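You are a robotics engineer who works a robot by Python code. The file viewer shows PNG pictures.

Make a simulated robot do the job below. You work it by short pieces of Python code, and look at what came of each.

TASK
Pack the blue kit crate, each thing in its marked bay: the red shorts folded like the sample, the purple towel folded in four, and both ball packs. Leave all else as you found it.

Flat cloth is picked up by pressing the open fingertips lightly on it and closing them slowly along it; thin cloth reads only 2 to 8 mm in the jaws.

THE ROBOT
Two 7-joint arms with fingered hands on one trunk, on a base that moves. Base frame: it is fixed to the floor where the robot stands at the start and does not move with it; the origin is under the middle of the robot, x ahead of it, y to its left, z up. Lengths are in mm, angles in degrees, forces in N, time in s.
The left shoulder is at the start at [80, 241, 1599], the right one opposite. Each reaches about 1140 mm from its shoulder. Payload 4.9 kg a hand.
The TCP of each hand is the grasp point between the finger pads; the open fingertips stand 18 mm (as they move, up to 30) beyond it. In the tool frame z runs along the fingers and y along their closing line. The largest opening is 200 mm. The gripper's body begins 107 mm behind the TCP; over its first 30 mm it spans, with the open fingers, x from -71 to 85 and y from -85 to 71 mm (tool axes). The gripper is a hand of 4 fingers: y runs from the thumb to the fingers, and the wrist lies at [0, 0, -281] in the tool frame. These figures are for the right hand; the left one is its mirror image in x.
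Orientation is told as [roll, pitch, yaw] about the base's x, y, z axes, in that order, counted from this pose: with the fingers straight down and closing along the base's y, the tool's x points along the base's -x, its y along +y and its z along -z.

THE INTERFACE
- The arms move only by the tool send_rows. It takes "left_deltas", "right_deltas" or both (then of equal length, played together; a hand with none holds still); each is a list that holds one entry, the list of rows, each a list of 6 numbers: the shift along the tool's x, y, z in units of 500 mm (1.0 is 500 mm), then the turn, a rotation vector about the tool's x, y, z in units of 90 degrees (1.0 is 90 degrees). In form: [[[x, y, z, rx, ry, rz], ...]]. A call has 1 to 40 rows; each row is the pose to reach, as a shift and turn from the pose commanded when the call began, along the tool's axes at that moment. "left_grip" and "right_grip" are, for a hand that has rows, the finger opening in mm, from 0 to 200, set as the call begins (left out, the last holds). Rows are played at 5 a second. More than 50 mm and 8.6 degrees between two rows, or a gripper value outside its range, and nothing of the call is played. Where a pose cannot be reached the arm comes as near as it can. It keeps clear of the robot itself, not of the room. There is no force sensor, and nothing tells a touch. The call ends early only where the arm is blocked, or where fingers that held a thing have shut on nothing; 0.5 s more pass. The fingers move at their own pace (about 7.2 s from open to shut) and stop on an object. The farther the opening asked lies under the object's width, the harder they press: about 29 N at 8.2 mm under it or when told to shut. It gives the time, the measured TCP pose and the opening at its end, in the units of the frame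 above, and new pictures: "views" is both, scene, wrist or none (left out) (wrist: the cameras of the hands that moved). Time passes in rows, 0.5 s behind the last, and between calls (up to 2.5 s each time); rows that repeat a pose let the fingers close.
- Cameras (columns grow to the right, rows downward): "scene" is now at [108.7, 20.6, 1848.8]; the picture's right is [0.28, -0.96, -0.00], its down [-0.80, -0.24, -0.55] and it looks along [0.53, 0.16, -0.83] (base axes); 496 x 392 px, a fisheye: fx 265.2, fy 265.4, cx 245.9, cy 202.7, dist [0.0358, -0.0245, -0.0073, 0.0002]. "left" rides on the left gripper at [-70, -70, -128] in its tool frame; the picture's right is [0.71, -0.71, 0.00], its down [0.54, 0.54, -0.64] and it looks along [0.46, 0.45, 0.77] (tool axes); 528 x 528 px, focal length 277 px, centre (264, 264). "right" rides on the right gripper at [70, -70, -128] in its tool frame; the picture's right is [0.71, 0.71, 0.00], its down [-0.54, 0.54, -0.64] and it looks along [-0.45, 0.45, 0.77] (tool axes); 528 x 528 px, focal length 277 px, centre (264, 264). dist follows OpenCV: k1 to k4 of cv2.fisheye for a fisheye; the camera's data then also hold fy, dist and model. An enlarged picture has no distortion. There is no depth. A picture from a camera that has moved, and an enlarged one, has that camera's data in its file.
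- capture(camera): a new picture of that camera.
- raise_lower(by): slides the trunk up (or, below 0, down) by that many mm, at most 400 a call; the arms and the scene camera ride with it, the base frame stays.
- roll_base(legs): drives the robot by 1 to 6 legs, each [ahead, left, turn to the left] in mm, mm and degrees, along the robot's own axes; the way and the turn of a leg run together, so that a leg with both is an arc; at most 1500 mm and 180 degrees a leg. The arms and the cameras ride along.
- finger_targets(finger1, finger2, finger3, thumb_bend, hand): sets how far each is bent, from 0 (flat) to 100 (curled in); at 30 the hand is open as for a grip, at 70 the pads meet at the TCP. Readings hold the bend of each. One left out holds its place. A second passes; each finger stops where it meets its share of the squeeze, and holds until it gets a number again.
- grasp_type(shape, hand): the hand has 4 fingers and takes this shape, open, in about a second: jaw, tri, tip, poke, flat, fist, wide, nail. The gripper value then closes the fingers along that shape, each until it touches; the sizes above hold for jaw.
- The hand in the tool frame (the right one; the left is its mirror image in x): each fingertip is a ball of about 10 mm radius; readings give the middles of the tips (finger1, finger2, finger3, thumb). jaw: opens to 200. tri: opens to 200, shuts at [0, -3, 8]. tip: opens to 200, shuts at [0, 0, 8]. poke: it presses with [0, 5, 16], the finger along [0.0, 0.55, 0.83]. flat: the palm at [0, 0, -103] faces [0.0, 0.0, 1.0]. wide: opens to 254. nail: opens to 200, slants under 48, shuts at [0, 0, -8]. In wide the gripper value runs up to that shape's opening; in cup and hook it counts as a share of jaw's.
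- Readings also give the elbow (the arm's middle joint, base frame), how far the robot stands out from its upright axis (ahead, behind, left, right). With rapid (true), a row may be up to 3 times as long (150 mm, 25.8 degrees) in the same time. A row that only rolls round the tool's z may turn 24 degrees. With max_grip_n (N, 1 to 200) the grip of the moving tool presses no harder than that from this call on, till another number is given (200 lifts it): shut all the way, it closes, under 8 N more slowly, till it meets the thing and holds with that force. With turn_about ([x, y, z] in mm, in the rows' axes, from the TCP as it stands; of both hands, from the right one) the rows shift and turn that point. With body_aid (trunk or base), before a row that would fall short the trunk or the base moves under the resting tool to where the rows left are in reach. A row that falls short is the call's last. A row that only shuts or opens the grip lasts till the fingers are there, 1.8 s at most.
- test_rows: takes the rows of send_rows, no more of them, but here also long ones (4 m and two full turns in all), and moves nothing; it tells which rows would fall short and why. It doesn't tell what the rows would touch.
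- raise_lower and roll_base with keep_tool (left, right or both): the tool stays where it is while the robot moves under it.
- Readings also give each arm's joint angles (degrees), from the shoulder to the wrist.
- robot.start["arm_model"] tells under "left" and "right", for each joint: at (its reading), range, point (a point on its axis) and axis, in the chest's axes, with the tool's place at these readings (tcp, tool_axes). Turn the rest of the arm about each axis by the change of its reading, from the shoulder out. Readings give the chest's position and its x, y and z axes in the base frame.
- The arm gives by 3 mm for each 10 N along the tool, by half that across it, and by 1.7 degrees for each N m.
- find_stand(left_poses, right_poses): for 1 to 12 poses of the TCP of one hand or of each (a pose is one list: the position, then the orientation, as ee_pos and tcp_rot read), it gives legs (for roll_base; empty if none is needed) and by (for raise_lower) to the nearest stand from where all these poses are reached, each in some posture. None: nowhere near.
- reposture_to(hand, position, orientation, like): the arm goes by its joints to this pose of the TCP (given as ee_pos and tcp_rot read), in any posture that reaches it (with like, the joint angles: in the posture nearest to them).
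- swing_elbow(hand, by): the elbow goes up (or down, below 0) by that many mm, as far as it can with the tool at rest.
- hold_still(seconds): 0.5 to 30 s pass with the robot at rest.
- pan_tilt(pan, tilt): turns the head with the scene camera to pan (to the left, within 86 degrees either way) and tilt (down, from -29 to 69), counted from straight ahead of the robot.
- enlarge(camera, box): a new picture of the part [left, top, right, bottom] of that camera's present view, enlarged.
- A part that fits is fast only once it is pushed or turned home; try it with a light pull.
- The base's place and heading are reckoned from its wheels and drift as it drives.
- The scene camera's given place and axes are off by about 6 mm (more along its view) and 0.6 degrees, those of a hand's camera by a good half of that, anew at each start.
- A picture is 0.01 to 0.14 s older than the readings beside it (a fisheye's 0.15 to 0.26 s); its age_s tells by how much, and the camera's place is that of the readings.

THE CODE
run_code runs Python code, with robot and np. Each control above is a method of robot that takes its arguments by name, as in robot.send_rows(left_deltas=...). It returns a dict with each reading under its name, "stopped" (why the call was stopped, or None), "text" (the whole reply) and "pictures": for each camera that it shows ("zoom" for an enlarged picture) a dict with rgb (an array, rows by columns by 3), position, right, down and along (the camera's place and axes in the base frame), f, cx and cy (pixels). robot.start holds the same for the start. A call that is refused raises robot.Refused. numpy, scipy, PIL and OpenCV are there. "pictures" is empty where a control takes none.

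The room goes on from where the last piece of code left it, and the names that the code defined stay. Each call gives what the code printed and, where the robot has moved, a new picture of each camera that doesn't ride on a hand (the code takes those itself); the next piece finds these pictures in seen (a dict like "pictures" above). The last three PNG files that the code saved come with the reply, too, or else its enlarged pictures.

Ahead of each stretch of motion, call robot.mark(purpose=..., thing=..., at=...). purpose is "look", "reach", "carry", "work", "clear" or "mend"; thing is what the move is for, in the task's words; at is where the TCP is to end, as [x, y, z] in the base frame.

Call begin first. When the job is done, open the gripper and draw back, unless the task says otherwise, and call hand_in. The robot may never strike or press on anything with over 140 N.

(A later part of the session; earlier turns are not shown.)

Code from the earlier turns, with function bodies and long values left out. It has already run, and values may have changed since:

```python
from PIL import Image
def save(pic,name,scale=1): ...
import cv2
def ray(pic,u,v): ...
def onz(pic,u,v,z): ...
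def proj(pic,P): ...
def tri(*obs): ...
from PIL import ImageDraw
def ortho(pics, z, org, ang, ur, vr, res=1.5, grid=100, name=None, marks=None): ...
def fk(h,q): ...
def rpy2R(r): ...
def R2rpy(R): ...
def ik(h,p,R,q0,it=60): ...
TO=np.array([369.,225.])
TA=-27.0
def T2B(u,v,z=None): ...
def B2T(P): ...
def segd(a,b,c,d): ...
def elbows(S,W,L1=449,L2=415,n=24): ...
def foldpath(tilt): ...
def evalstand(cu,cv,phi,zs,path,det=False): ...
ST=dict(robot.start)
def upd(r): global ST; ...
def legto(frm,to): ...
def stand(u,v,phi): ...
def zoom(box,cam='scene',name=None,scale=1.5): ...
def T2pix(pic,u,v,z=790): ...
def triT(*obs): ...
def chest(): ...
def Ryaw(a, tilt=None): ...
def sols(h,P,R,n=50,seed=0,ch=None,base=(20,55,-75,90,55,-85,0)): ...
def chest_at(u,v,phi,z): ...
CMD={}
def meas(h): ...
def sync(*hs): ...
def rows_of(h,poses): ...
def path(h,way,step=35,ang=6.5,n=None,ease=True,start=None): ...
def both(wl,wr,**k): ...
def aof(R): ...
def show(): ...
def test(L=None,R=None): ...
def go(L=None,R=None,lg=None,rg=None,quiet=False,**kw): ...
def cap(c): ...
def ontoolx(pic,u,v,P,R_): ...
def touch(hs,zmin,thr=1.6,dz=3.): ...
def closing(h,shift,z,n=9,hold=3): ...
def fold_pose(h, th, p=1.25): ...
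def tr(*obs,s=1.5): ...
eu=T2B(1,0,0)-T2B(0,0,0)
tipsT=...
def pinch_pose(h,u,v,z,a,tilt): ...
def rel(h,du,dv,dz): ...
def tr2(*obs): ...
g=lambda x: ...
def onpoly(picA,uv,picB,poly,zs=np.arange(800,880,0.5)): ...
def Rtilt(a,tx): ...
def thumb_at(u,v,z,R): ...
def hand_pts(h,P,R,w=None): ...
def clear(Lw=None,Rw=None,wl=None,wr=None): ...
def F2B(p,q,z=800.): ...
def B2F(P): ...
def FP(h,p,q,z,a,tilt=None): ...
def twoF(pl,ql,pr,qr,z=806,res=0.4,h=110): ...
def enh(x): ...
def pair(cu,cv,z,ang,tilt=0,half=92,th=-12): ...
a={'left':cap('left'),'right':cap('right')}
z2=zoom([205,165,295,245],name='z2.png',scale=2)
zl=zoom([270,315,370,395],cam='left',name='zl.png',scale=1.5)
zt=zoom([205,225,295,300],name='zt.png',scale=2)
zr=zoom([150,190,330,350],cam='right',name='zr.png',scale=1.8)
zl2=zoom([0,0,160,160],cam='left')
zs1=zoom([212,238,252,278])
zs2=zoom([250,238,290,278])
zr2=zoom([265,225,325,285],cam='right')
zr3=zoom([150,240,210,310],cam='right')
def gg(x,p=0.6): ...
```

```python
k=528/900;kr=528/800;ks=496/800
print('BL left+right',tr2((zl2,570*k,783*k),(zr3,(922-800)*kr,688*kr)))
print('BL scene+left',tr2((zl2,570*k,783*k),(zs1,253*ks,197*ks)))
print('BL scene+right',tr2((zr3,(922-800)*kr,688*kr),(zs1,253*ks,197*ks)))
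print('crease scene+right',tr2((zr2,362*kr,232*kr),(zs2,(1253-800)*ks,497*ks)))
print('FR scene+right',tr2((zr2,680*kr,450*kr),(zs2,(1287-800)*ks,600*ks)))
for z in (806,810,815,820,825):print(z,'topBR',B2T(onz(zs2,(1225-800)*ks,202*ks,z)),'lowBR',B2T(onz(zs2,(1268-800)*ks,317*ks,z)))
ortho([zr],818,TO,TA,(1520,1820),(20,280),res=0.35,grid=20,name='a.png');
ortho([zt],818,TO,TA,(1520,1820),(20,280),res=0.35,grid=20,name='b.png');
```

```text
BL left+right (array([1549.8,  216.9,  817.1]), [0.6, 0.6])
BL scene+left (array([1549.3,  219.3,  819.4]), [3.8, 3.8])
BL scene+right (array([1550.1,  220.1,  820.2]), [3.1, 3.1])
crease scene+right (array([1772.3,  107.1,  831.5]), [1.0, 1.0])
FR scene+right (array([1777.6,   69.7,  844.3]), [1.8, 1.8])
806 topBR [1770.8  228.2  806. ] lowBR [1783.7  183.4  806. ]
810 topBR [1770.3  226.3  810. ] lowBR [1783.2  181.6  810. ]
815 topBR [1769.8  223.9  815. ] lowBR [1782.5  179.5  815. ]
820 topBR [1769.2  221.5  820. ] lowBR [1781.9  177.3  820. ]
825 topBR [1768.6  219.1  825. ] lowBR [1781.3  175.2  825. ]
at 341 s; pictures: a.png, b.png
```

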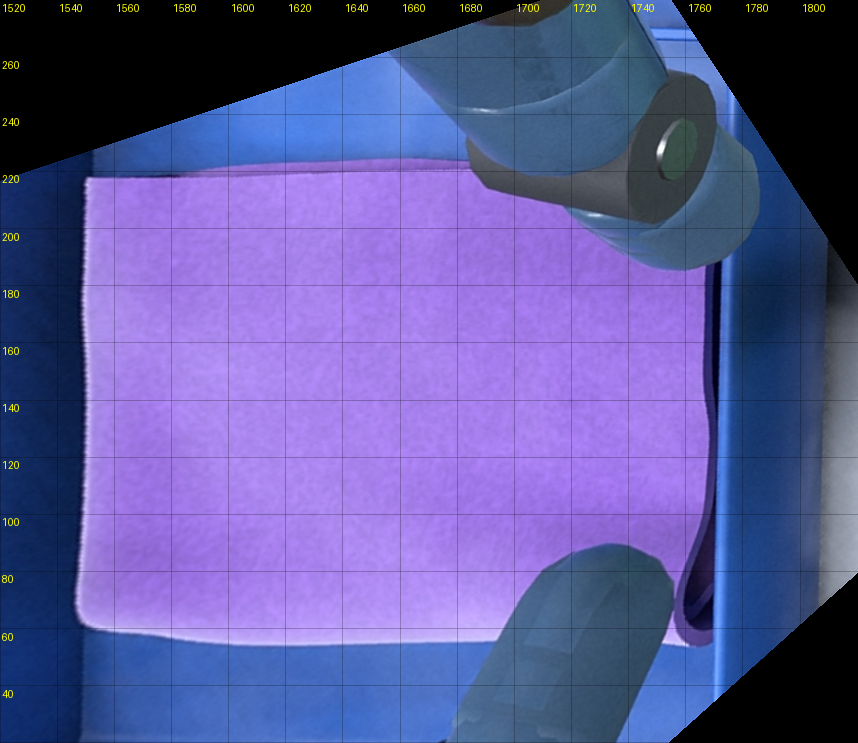

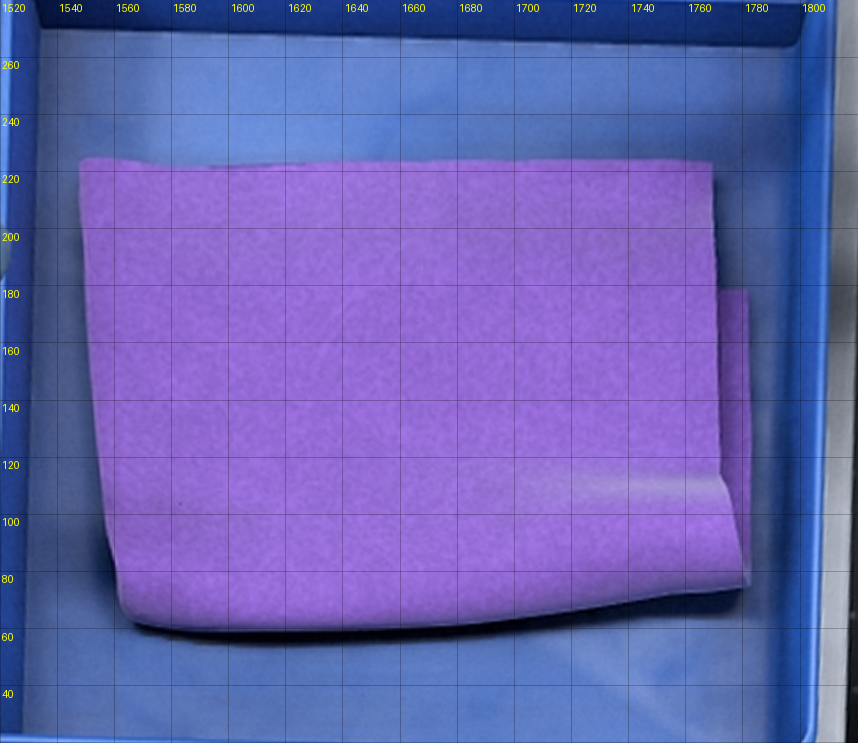

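```python
print({k:ST[k] for k in ST if k.startswith('right_') })
def plane_view(pic,h,axis,off,rr=(-170,170),zr_=(-150,40),res=0.3):
    P,R=meas(h);rs=np.arange(rr[0],rr[1],res);zs=np.arange(zr_[0],zr_[1],res);A,Z=np.meshgrid(rs,zs)
    Q=np.stack([np.full_like(A,off),A,Z],-1) if axis=='y' else np.stack([A,np.full_like(A,off),Z],-1)
    uv=np.nan_to_num(proj(pic,P+Q@R.T),nan=-10).astype(np.float32)
    im=Image.fromarray(cv2.remap(np.ascontiguousarray(pic['rgb']),uv[...,0],uv[...,1],cv2.INTER_CUBIC));d=ImageDraw.Draw(im,'RGBA')
    for x in range(-160,170,20):d.line([((x-rr[0])/res,0),((x-rr[0])/res,im.height)],fill=(255,255,0,70));d.text(((x-rr[0])/res+2,2),str(x),fill=(255,255,0,255))
    for z in range(-140,40,20):d.line([(0,(z-zr_[0])/res),(im.width,(z-zr_[0])/res)],fill=(255,255,0,70));d.text((2,(z-zr_[0])/res+2),str(z),fill=(255,255,0,255))
    return im
plane_view(a['right'],'right','y',11).save('a.png')
zoom([250,130,360,250],name='b.png',scale=2);zoom([115,170,225,280],name='c.png',scale=2);
```

```text
{'right_ee_pos': [2106.2, -435.7, 1000.9], 'right_tcp_rot': [0.1, 0.2, 141.2], 'right_grip_width': 44.3, 'right_shape': 'tip', 'right_bend': [0.0, 61.0, 0.0, 61.0], 'right_fingertips': [[146.0, -0.1, -13.0], [-0.5, 31.7, 8.7], [-144.8, 0.1, -13.3], [-0.6, -31.5, 8.0]], 'right_joint angles': [40.3, 90.7, -127.8, 113.2, 73.5, -55.6, -90.0], 'right_elbow': [2338.0, -680.0, 1528.0]}
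at 341 s; pictures: a.png, b.png, c.png
```

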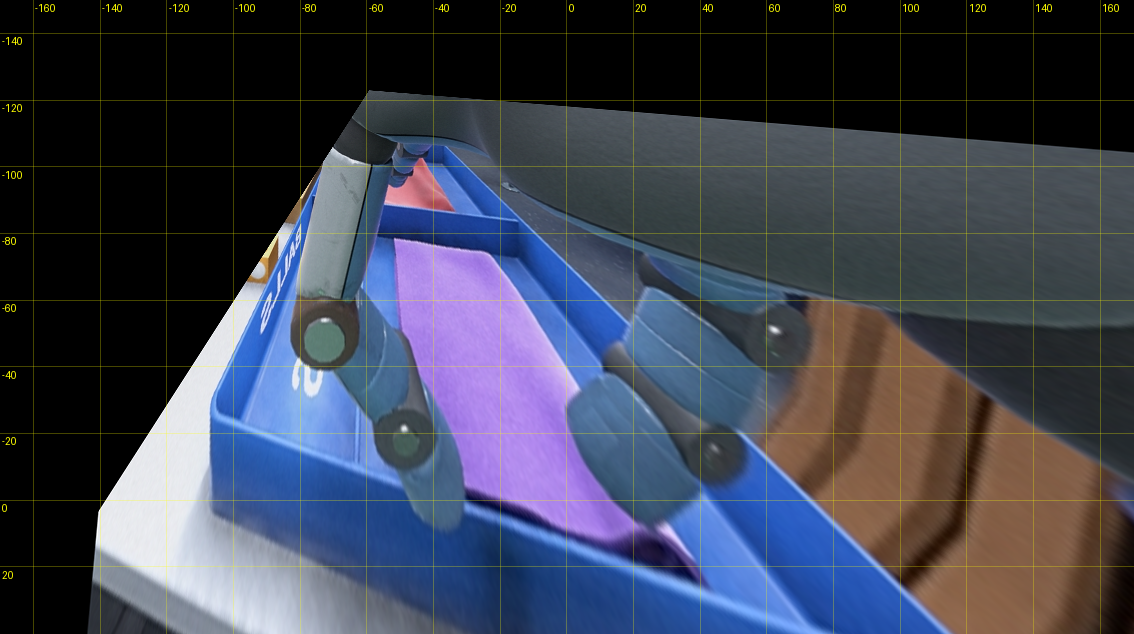

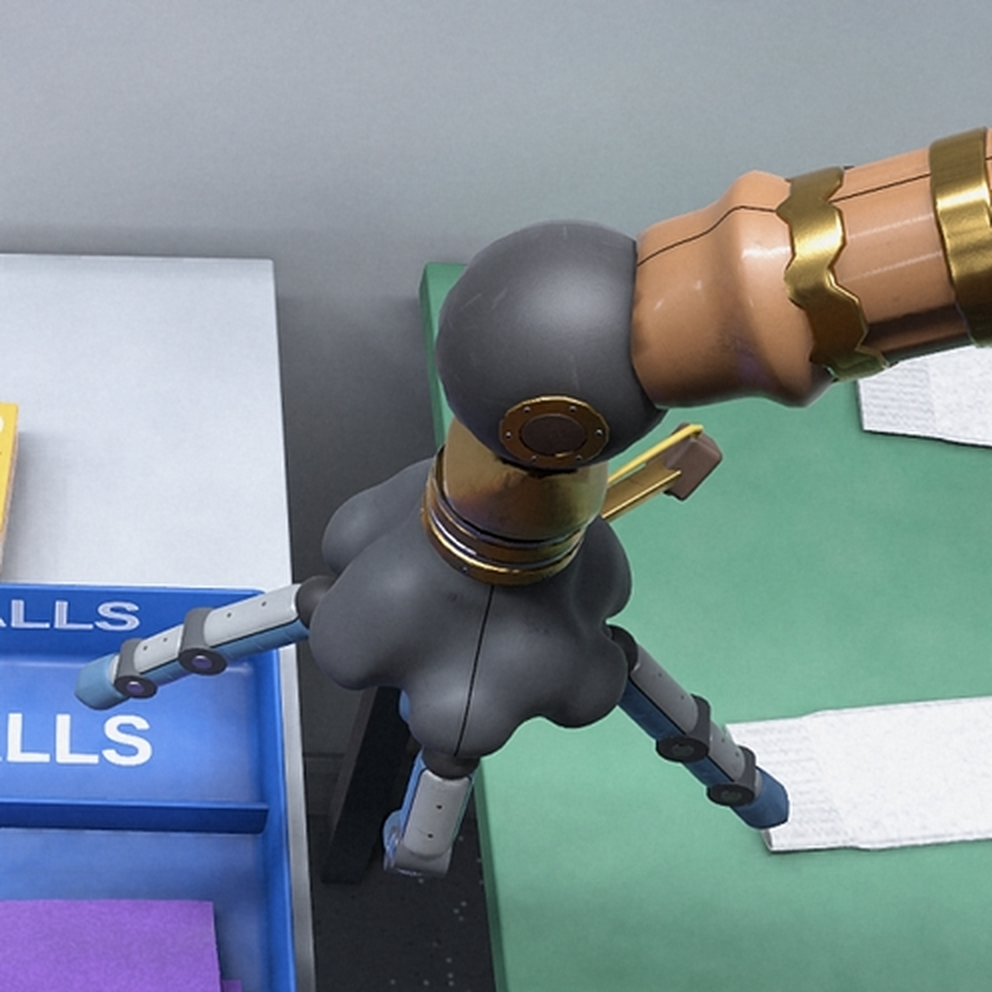

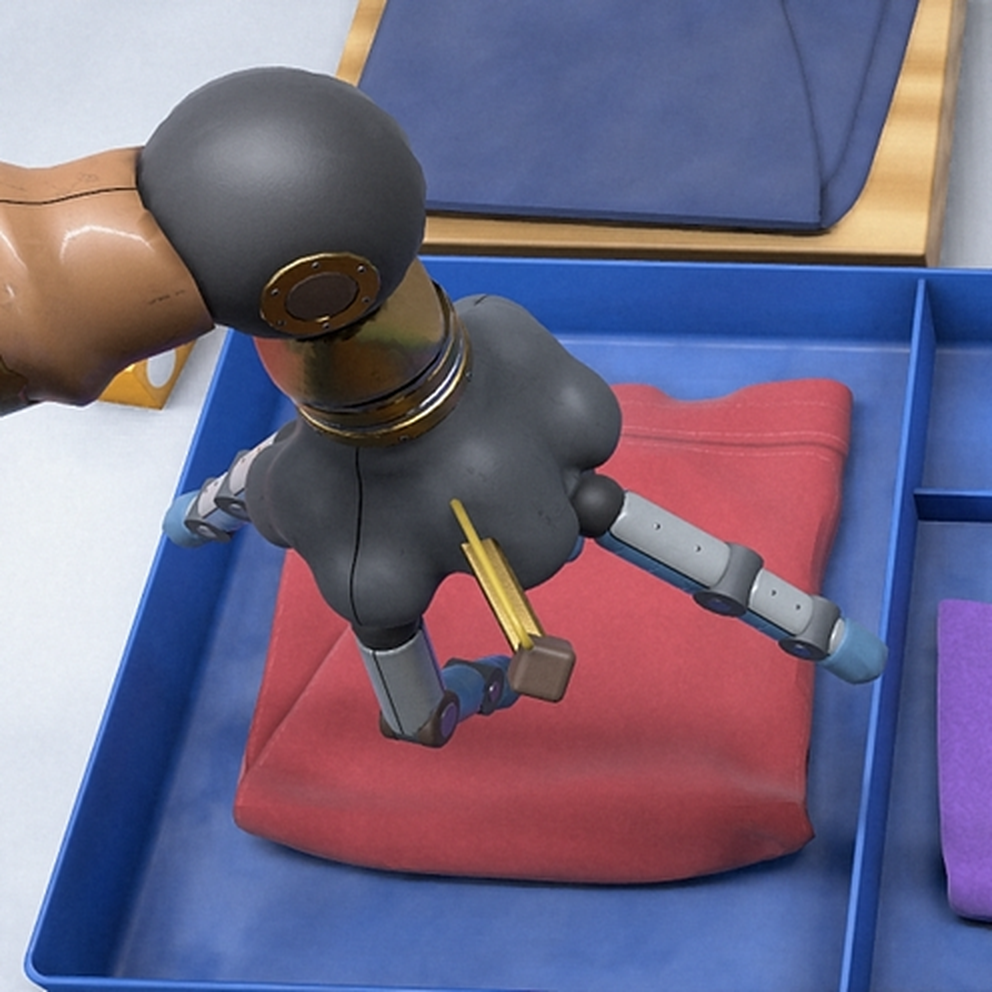

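```python
print({h:[(j.get('range')) for j in robot.start['arm_model'][h]['joints']] if 'joints' in robot.start['arm_model'][h] else robot.start['arm_model'][h] for h in ('left','right')})
zd=zoom([130,130,230,230],cam='right',name='a.png',scale=1.6)
def tips_at(P,R,w):
    r=10+w/2;return [B2T(P+R@np.array(x)) for x in ([r,0,8],[0,r,8],[-r,0,8],[0,-r,8])]
Rs=Ryaw(225,15*eu)
print(B2T(T2B(0,0,0)+Rs@np.array([0,0,-281.])))
P=T2B(1650,205,860);print(tips_at(P,Rs,130))
for aa in (225,135):
    Rs=Ryaw(aa,15*eu)
    W=path('right',[(T2B(1680,205,950),Rs),(T2B(1650,205,870),Rs),(T2B(1650,165,860),Rs)]);test(R=W)
```

```text
{'left': {'at': [-43.97, 43.73, 98.78, 109.44, -43.36, -98.01, 24.28], 'range': [[-107.0, 107.0], [-66.0, 124.0], [-147.0, 147.0], [2.0, 147.0], [-164.0, 164.0], [-115.0, 115.0], [-172.0, 172.0]], 'point': [[73.0, 241.3, 110.7], [73.5, 241.3, 0.4], [140.6, 176.9, -96.3], [322.4, 59.2, -326.1], [404.0, 170.6, -336.8], [517.9, 424.0, -296.8], [518.5, 423.9, -366.8]], 'axis': [[-0.0041, 0.0002, 1.0], [-0.6943, -0.7197, -0.0027], [-0.5005, 0.4801, 0.7204], [0.6172, -0.3857, 0.6858], [-0.4059, -0.9027, -0.1425], [0.9115, -0.4112, 0.0085], [-0.0091, 0.0006, 1.0]], 'slides': [False, False, False, False, False, False, False], 'tcp': [520.5, 423.8, -577.5], 'tool_axes': [[-1.0, 0.0001, -0.0091], [0.0001, 1.0, -0.0006], [0.0091, -0.0006, -1.0]]}, 'right': {'at': [39.57, 39.19, -88.85, 99.82, 39.52, -98.21, -34.18], 'range': [[-107.0, 107.0], [-66.0, 124.0], [-147.0, 147.0], [2.0, 147.0], [-164.0, 164.0], [-115.0, 115.0], [-172.0, 172.0]], 'point': [[73.0, -240.6, 110.8], [73.5, -240.6, 0.5], [139.3, -294.6, -103.2], [319.6, -389.2, -344.5], [417.6, -292.1, -356.6], [573.5, -62.4, -315.4], [574.1, -62.4, -385.4]], 'axis': [[0.0041, -0.0002, -1.0], [-0.637, -0.7709,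 -0.0024], [0.4903, -0.4027, -0.7729], [0.582, -0.5089, 0.6343], [0.5556, 0.8184, 0.1468], [0.8268, -0.5625, 0.0062], [0.0075, -0.0001, -1.0]], 'slides': [False, False, False, False, False, False, False], 'tcp': [575.6, -62.4, -596.1], 'tool_axes': [[-1.0, 0.0007, -0.0075], [0.0007, 1.0, -0.0001], [0.0075, -0.0001, -1.0]]}}
[ -0.  -72.7 271.4]
[array([1703. ,  258.3,  866. ]), array([1703. ,  155.8,  838.5]), array([1597. ,  155.8,  838.5]), array([1597. ,  258.3,  866. ])]
TEST: every row is in reach
right fingertips at the last pose, as now bent (base frame): [[2048.0, -337.0, 900.0], [1924.0, -404.0, 846.0], [1775.0, -420.0, 846.0], [1903.0, -344.0, 858.0]]
TEST: every row is in reach
right fingertips at the last pose, as now bent (base frame): [[1958.0, -515.0, 846.0], [1883.0, -383.0, 846.0], [1864.0, -244.0, 899.0], [1943.0, -365.0, 858.0]]
at 341 s; pictures: scene, a.png
```

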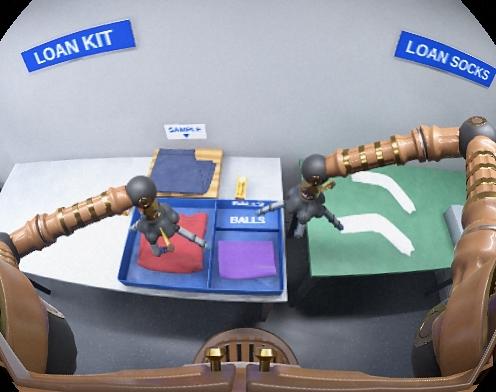

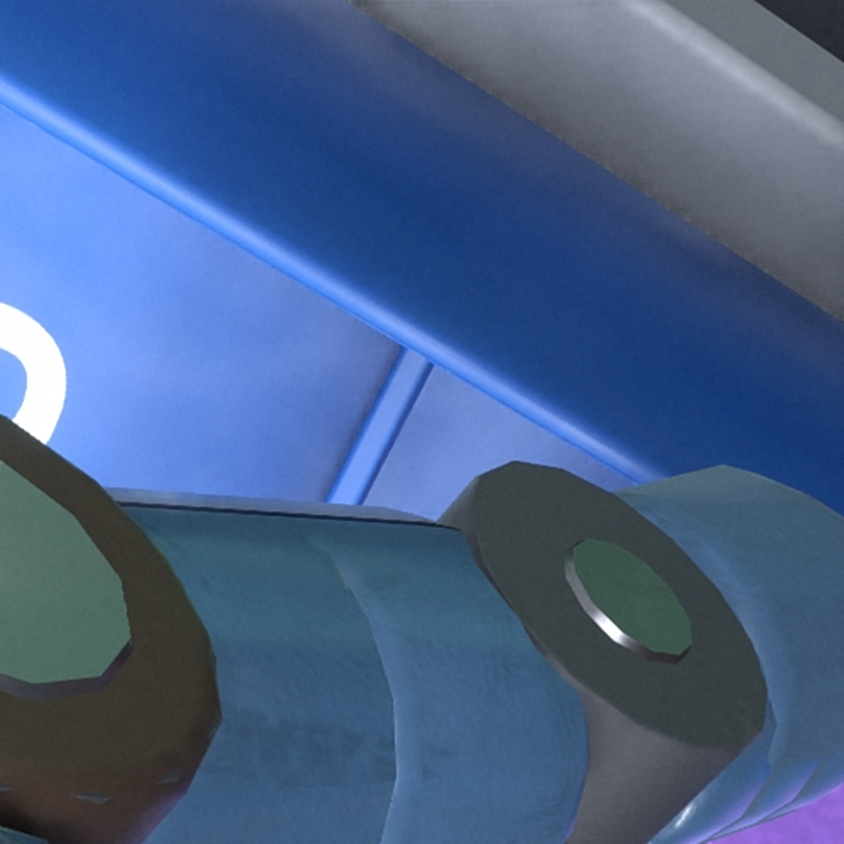

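```python
for z in (830,838,846):print(z,B2T(onz(zd,417/1.6,357/1.6,z)))
robot.mark(purpose='work',thing='purple towel: square up the fold',at=list(T2B(1652,205,880)))
upd(robot.grasp_type(shape='jaw',hand='right'));upd(robot.grasp_type(shape='jaw',hand='left'))
Rs=Ryaw(225,15*eu)
Lw,Rw=both([(T2B(1240,270,1000),Ryaw(-54))],[(T2B(1690,205,965),Ryaw(215,13*eu)),(T2B(1652,205,880),Rs)],n=16)
r=test(Lw,Rw)
if r['text'].count('every row is in reach'):
    r=go(Lw,Rw,lg=100,rg=130,views='wrist');a=r['pictures']
    print(tipsT('right'))
    Image.fromarray(np.hstack([a['left']['rgb'],a['right']['rgb']])).resize((1584,792),Image.LANCZOS).save('w.png')
```

```text
830 [1780.1  267.   830. ]
838 [1784.1  266.7  838. ]
846 [1788.1  266.4  846. ]
TEST: every row is in reach
left fingertips at the last pose, as now bent (base frame): [[1612.0, -206.0, 991.0], [1702.0, -80.0, 990.0], [1577.0, 12.0, 991.0], [1485.0, -114.0, 991.0]]
right fingertips at the last pose, as now bent (base frame): [[2037.0, -308.0, 893.0], [1968.0, -440.0, 851.0], [1830.0, -371.0, 852.0], [1898.0, -238.0, 892.0]]
NOTE ["left joints allow a turn about the tool's z of: [150.0, -230.0]", "right joints allow a turn about the tool's z of: [360.0, -70.0]"]
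left T [1238.3  270.   998.6] a -54.1 tilt 0.1 err [-1.7 -0.  -1.4] w 99.7 q [  66.   77. -112.   98.   73.  -70.  -17.] elb [1041.  -68. 1431.]
right T [1650.2  205.4  879.7] a -134.1 tilt 14.9 err [-1.8  0.4 -0.3] w 130.0 q [  14.   76. -132.  100.   47.  -58. -115.] elb [1975.  146. 1412.]
t 347.4 chest z 1547.5
[array([1703.6,  258. ,  885.2]), array([1702.1,  157.2,  858.4]), array([1598.3,  157.4,  858.5]), array([1597. ,  259.1,  885.3])]
at 347 s; pictures: scene, w.png
```

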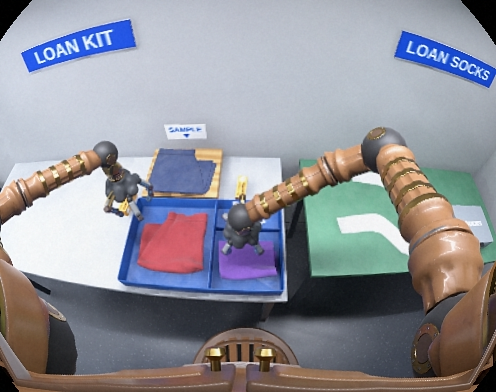

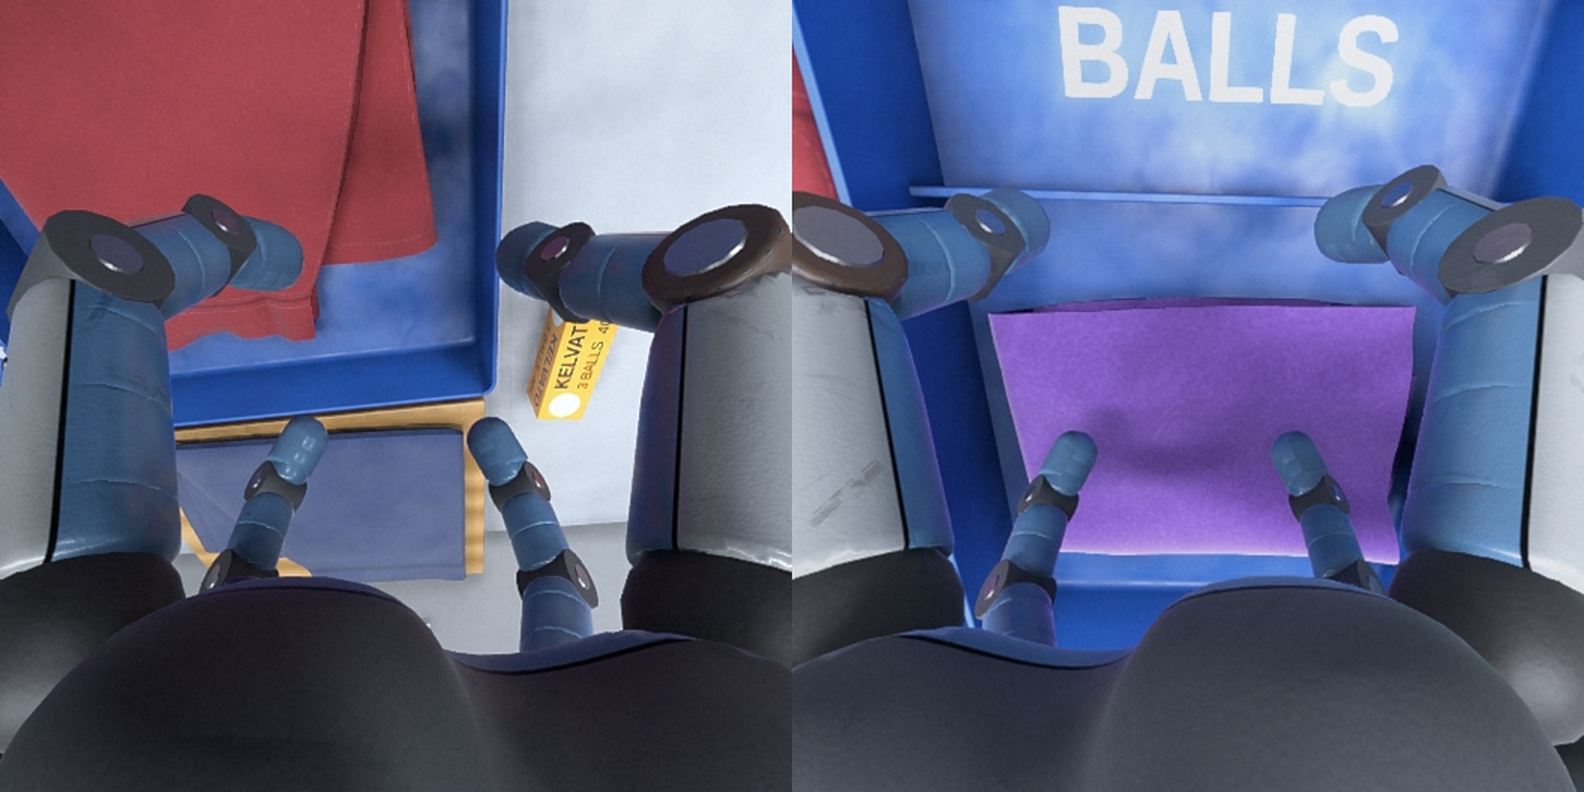

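```python
zb=zoom([120,150,440,400],cam='right',name='a.png',scale=2)
from scipy.ndimage import gaussian_filter
def hp(x):
    x=x.astype(float).mean(-1);return gaussian_filter(x,1.2)-gaussian_filter(x,7)
def height(p1,p2,u,v,zs=np.arange(805,850,1.),h=16):
    c=[]
    for z in zs:
        A=hp(ortho([p1],z,TO,TA,(u-h,u+h),(v-h,v+h),res=0.4,grid=0));B=hp(ortho([p2],z,TO,TA,(u-h,u+h),(v-h,v+h),res=0.4,grid=0))
        m=cv2.matchTemplate(A.astype(np.float32),B[8:-8,8:-8].astype(np.float32),cv2.TM_CCOEFF_NORMED)
        c.append(m[:,8].max())
    i=int(np.argmax(c));return zs[i],round(float(c[i]),2)
for v in (200,180,160,140,110):
    print(v,[height(zr,zb,u,v) for u in (1575,1600,1650,1700,1740)])
ortho([zb],824,TO,TA,(1520,1820),(20,280),res=0.35,grid=20,name='b.png',marks=tipsT('right'));
```

```text
200 [(np.float64(817.0), 0.4), (np.float64(814.0), 0.54), (np.float64(816.0), 0.34), (np.float64(829.0), 0.24), (np.float64(836.0), 0.23)]
180 [(np.float64(820.0), 0.61), (np.float64(819.0), 0.45), (np.float64(820.0), 0.59), (np.float64(821.0), 0.6), (np.float64(822.0), 0.28)]
160 [(np.float64(821.0), 0.32), (np.float64(820.0), 0.59), (np.float64(821.0), 0.78), (np.float64(821.0), 0.67), (np.float64(823.0), 0.7)]
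140 [(np.float64(826.0), 0.2), (np.float64(819.0), 0.4), (np.float64(820.0), 0.68), (np.float64(820.0), 0.25), (np.float64(821.0), 0.48)]
110 [(np.float64(818.0), 0.19), (np.float64(818.0), 0.28), (np.float64(820.0), 0.55), (np.float64(833.0), 0.17), (np.float64(811.0), 0.2)]
at 347 s; pictures: a.png, b.png
```

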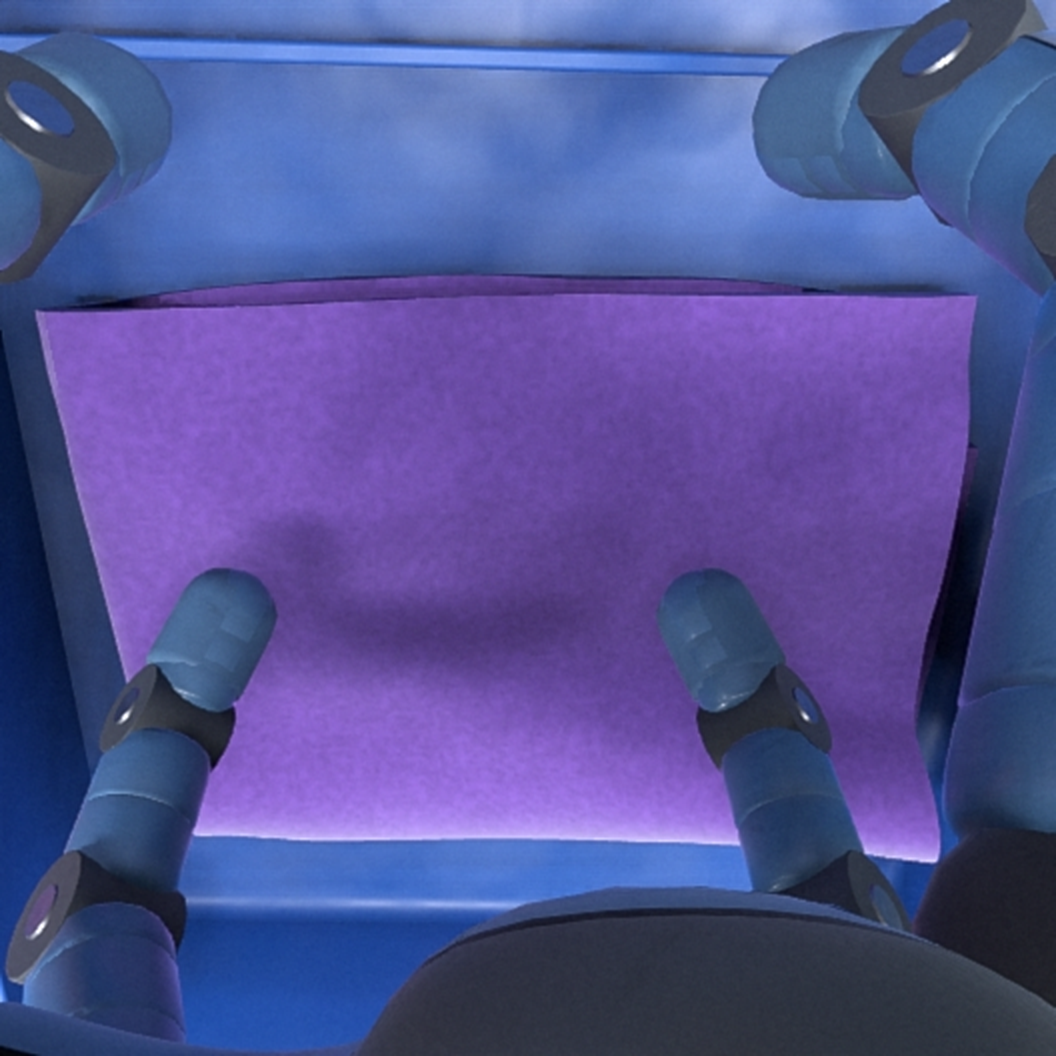

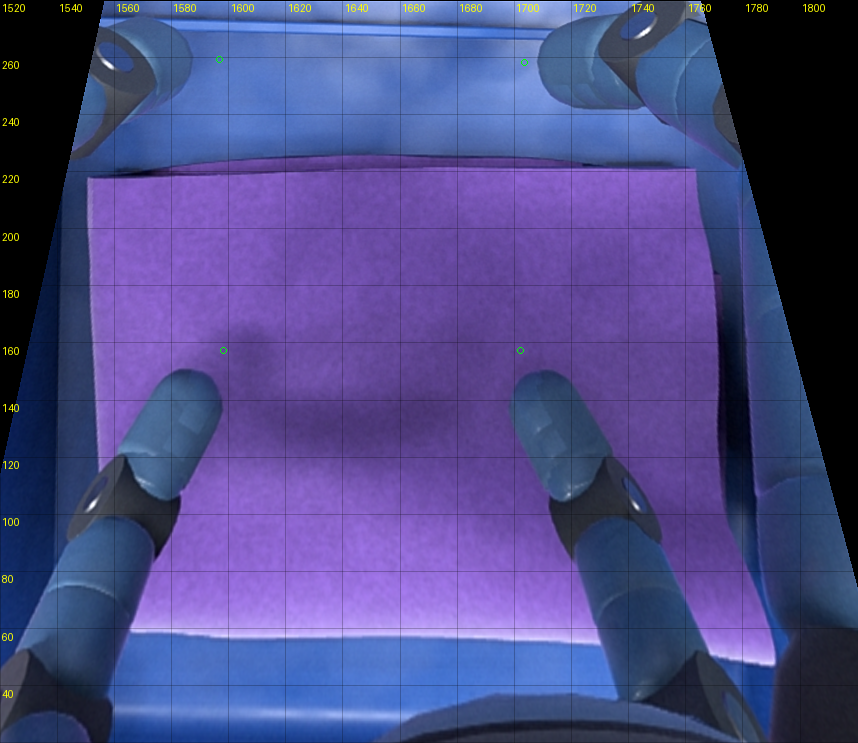

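```python
robot.mark(purpose='work',thing='purple towel: square up the fold',at=list(T2B(1652,168,849)))
W=path('right',[(T2B(1652,207,849),Rs)],n=5)
W+=path('right',[(T2B(1652,189,849),Rs)],n=6,start=W[-1])
r=go(R=W);print(tipsT('right'))
zb2=zoom([120,150,440,400],cam='right',name='a.png',scale=2)
ortho([zb2],819,TO,TA,(1520,1820),(20,280),res=0.35,grid=20,name='b.png',marks=tipsT('right'));
```

```text
NOTE ["right joints allow a turn about the tool's z of: [360.0, -70.0]"]
left T [1238.2  269.9  998.7] a -54.1 tilt 0.1 err [-1.8 -0.1 -1.3] w 99.7 q [  66.   77. -112.   98.   73.  -71.  -17.] elb [1041.  -68. 1431.]
right T [1649.5  189.8  849.6] a -134.2 tilt 14.7 err [-2.5  0.8  0.6] w 130.0 q [  16.   70. -130.   98.   43.  -60. -117.] elb [1982.  129. 1372.]
t 350.1 chest z 1547.4
[array([1702.9,  242.4,  855. ]), array([1701.4,  141.5,  828.4]), array([1596.3,  140.7,  828. ]), array([1596.3,  243.5,  855. ])]
at 350 s; pictures: scene, a.png, b.png
```

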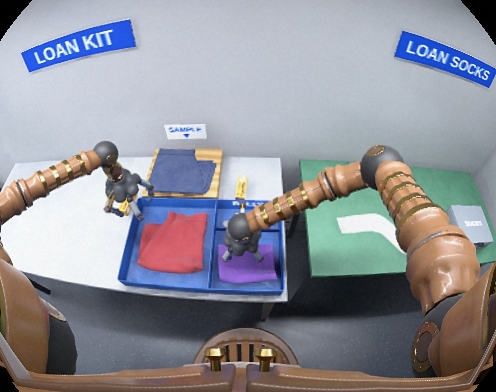

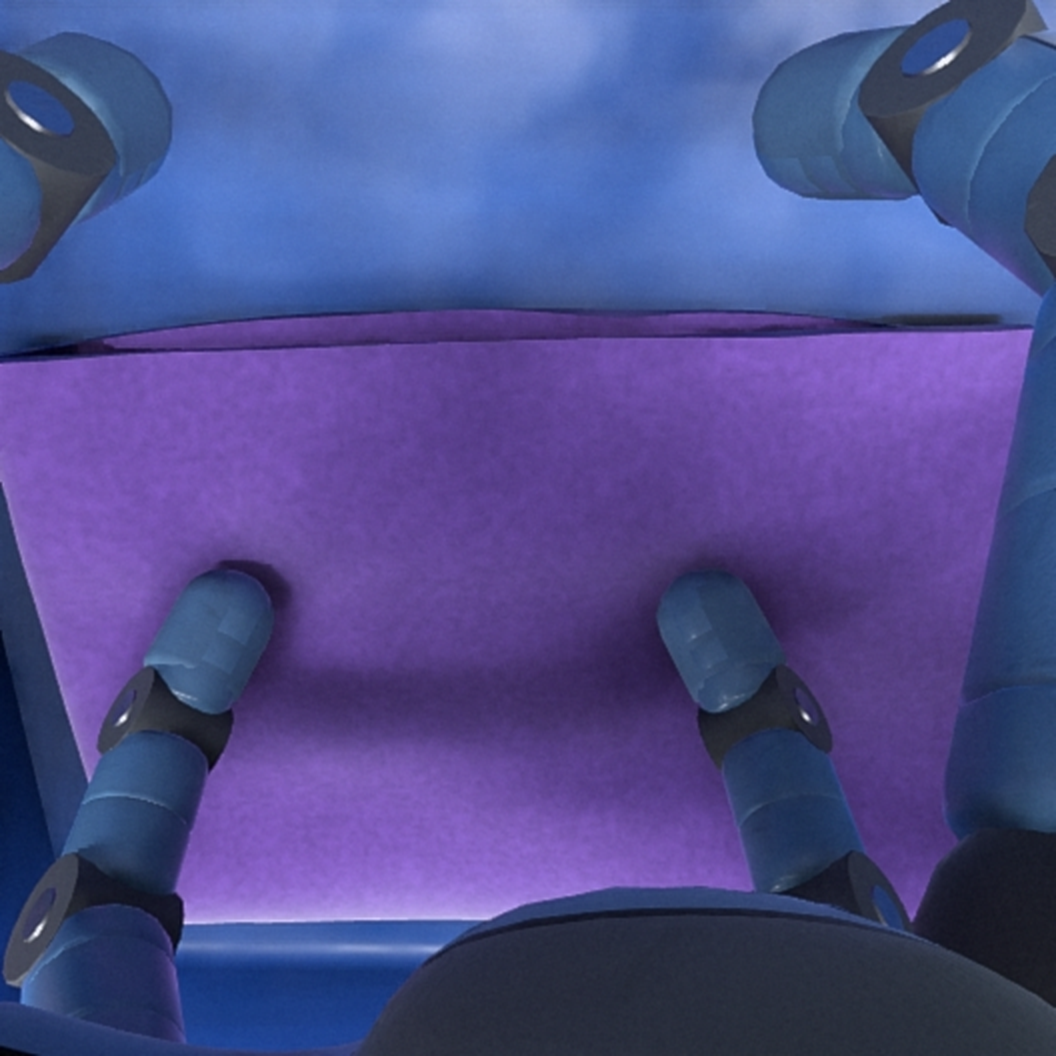

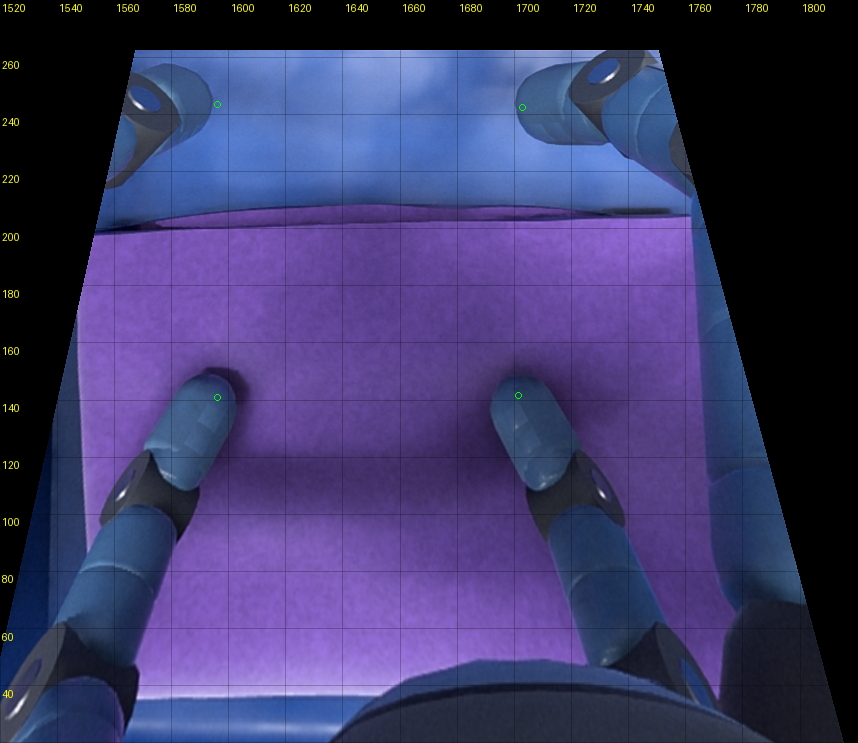

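```python
zt2=zoom([205,225,295,300],name='a.png',scale=2)
ortho([zt2],818,TO,TA,(1520,1820),(0,260),res=0.35,grid=20,name='b.png');
```

```text
at 350 s; pictures: a.png, b.png
```

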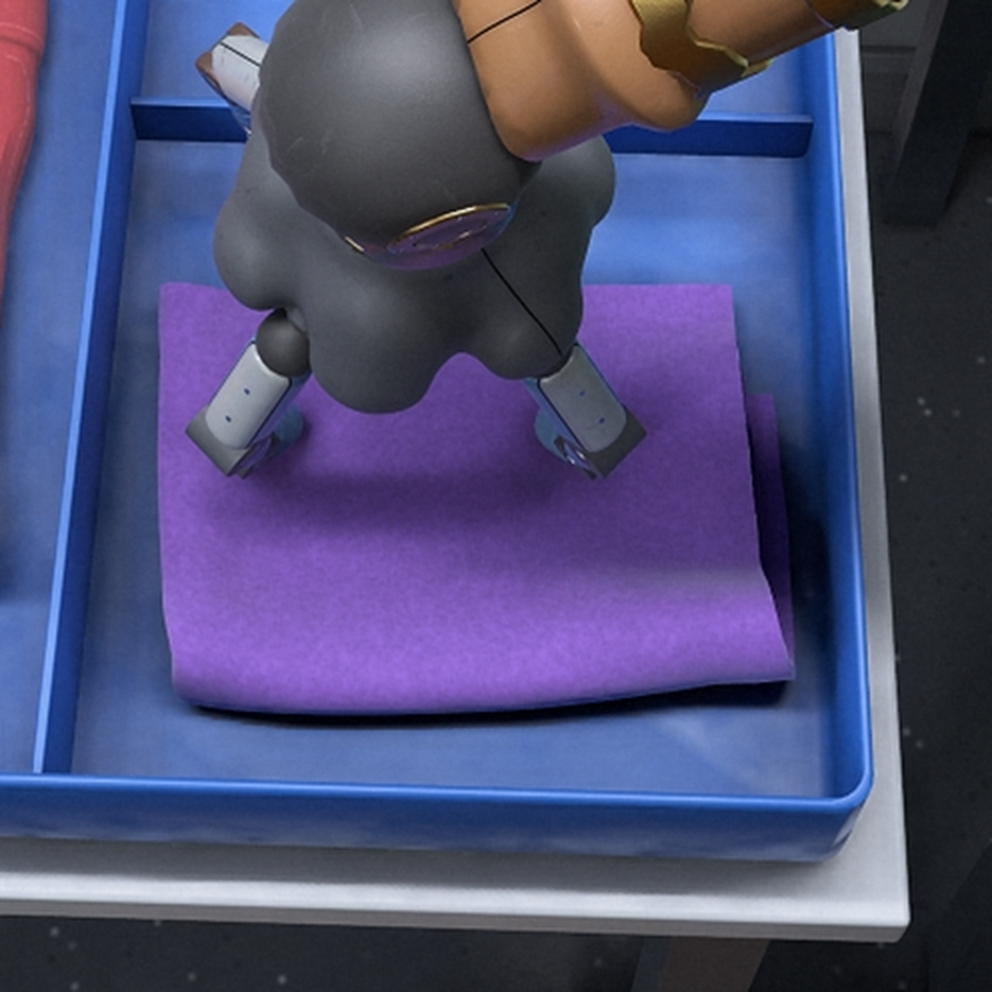

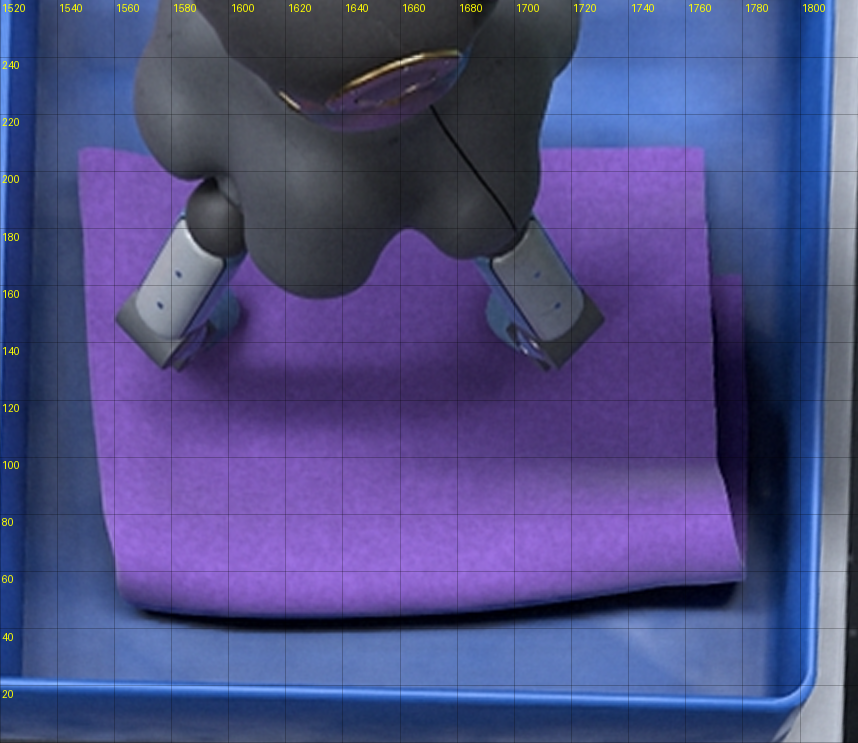

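```python
mid=np.array([-37.5,37.5,8.])
def at(u,v,z,R):return (T2B(u,v,z)-R@mid,R)
Rp=Ryaw(225.8,24*eu)
robot.mark(purpose='work',thing='purple towel: push the overhanging upper half toward the fold',at=list(at(1653,179,821,Rp)[0]))
W=path('right',[at(1652,143,841,Ryaw(225,17*eu)),at(1653,188,842,Rp),at(1653,194,834,Rp),at(1653,194,821,Rp)],n=11)
W+=path('right',[at(1653,178,821,Rp)],n=6,start=W[-1])
print([ (tips_at(*w,130)[0][1:].round(),tips_at(*w,130)[1][1:].round()) for w in W[::2]])
r=go(R=W);print(tipsT('right'))
zb2=zoom([100,150,440,420],cam='right',name='a.png',scale=1.8)
zt2=zoom([205,225,295,300])
ortho([zt2],818,TO,TA,(1520,1820),(0,260),res=0.35,grid=20,name='b.png');
```

```text
[(array([243., 863.]), array([141., 834.])), (array([246., 874.]), array([145., 842.])), (array([262., 880.]), array([162., 843.])), (array([282., 885.]), array([185., 843.])), (array([292., 876.]), array([195., 833.])), (array([292., 864.]), array([195., 821.])), (array([287., 864.]), array([190., 821.])), (array([280., 864.]), array([183., 821.])), (array([276., 864.]), array([179., 821.]))]
NOTE ["right joints allow a turn about the tool's z of: [360.0, -80.0]"]
left T [1238.2  270.   998.7] a -54.1 tilt 0.1 err [-1.8 -0.  -1.3] w 99.7 q [  66.   77. -112.   98.   73.  -71.  -17.] elb [1041.  -68. 1431.]
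right T [1649.9  223.2  849.9] a -131.8 tilt 23.9 err [-2.3 -0.   0. ] w 130.0 q [  15.   70. -132.   97.   32.  -62. -111.] elb [1977.  127. 1365.]
t 353.8 chest z 1547.4
[array([1702.5,  275. ,  863.8]), array([1702.5,  179.6,  821.5]), array([1598.6,  178.5,  821.5]), array([1595.9,  274.6,  863.6])]
at 354 s; pictures: scene, a.png, b.png
```

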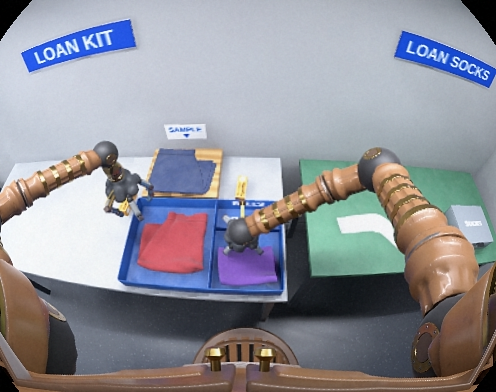

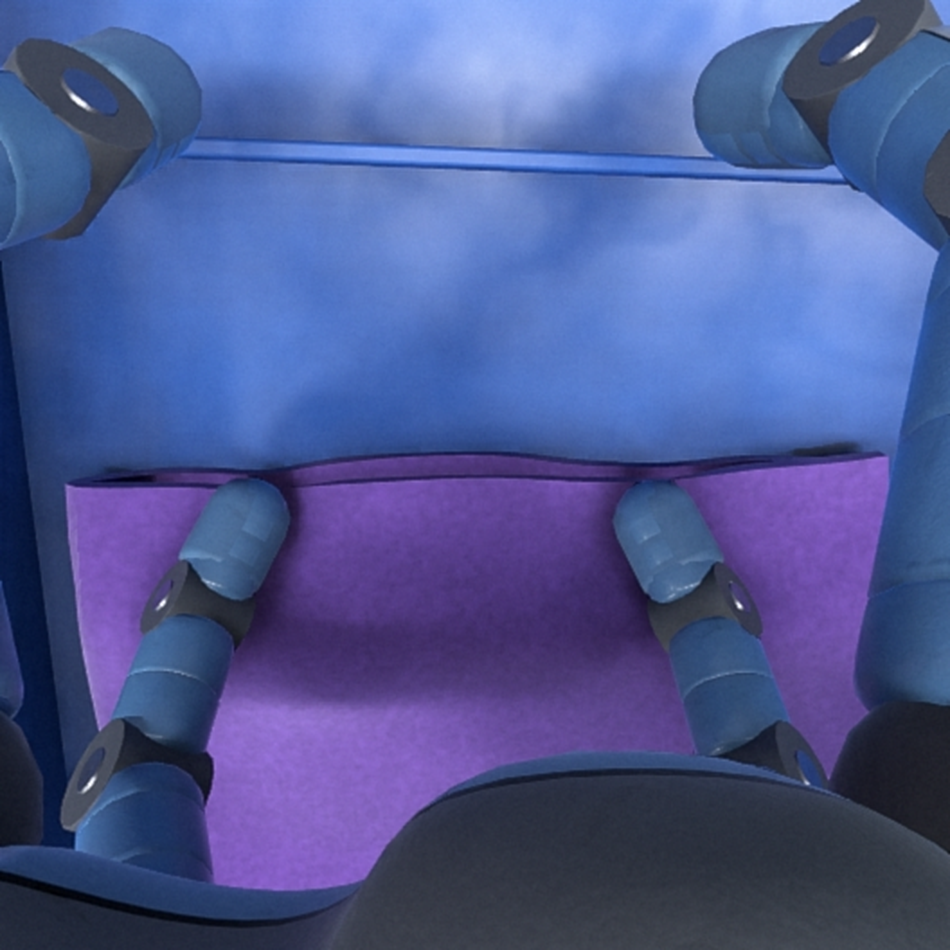

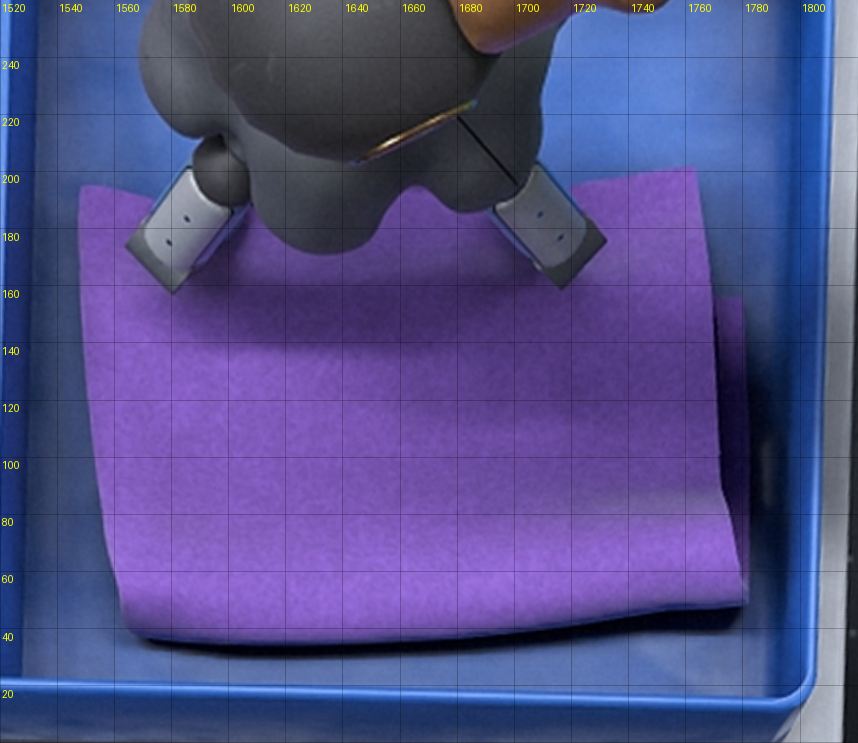

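```python
mid=np.array([-55.,55.,8.])
Rp=Ryaw(226.5,20*eu)
robot.mark(purpose='work',thing='purple towel: push the overhanging upper half toward the fold',at=list(at(1668,190,836,Rp)[0]))
P0=CMD['right'][0]
W=path('right',[(P0+np.array([0,0,18.]),CMD['right'][1])],n=3)
W+=path('right',[at(1668,190,836,Rp)],n=10,start=W[-1])
r=go(R=W,rg=200,views='wrist');print(tipsT('right'))
p=r['pictures']['right']
zb2=zoom([60,120,468,440],cam='right',name='a.png',scale=1.8)
zt2=zoom([205,225,295,300])
ortho([zb2],815,TO,TA,(1520,1820),(0,260),res=0.35,grid=20,name='c.png',marks=tipsT('right'));
ortho([zt2],818,TO,TA,(1520,1820),(0,260),res=0.35,grid=20,name='b.png');
```

```text
NOTE ["right joints allow a turn about the tool's z of: [360.0, -70.0]"]
left T [1238.4  270.   998.8] a -54.1 tilt 0.1 err [-1.6 -0.  -1.2] w 99.7 q [  66.   77. -112.   98.   73.  -71.  -17.] elb [1041.  -68. 1431.]
right T [1663.9  260.8  869.9] a -131.8 tilt 20.3 err [-2.   0.5 -0.2] w 199.8 q [  16.   74. -130.   95.   41.  -57. -119.] elb [1990.  137. 1395.]
t 356.7 chest z 1547.4
[array([1739.5,  338. ,  890. ]), array([1744.6,  192.3,  836.3]), array([1588.6,  188.6,  834.4]), array([1584.3,  334.6,  888.4])]
at 357 s; pictures: scene, a.png, c.png, b.png
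```

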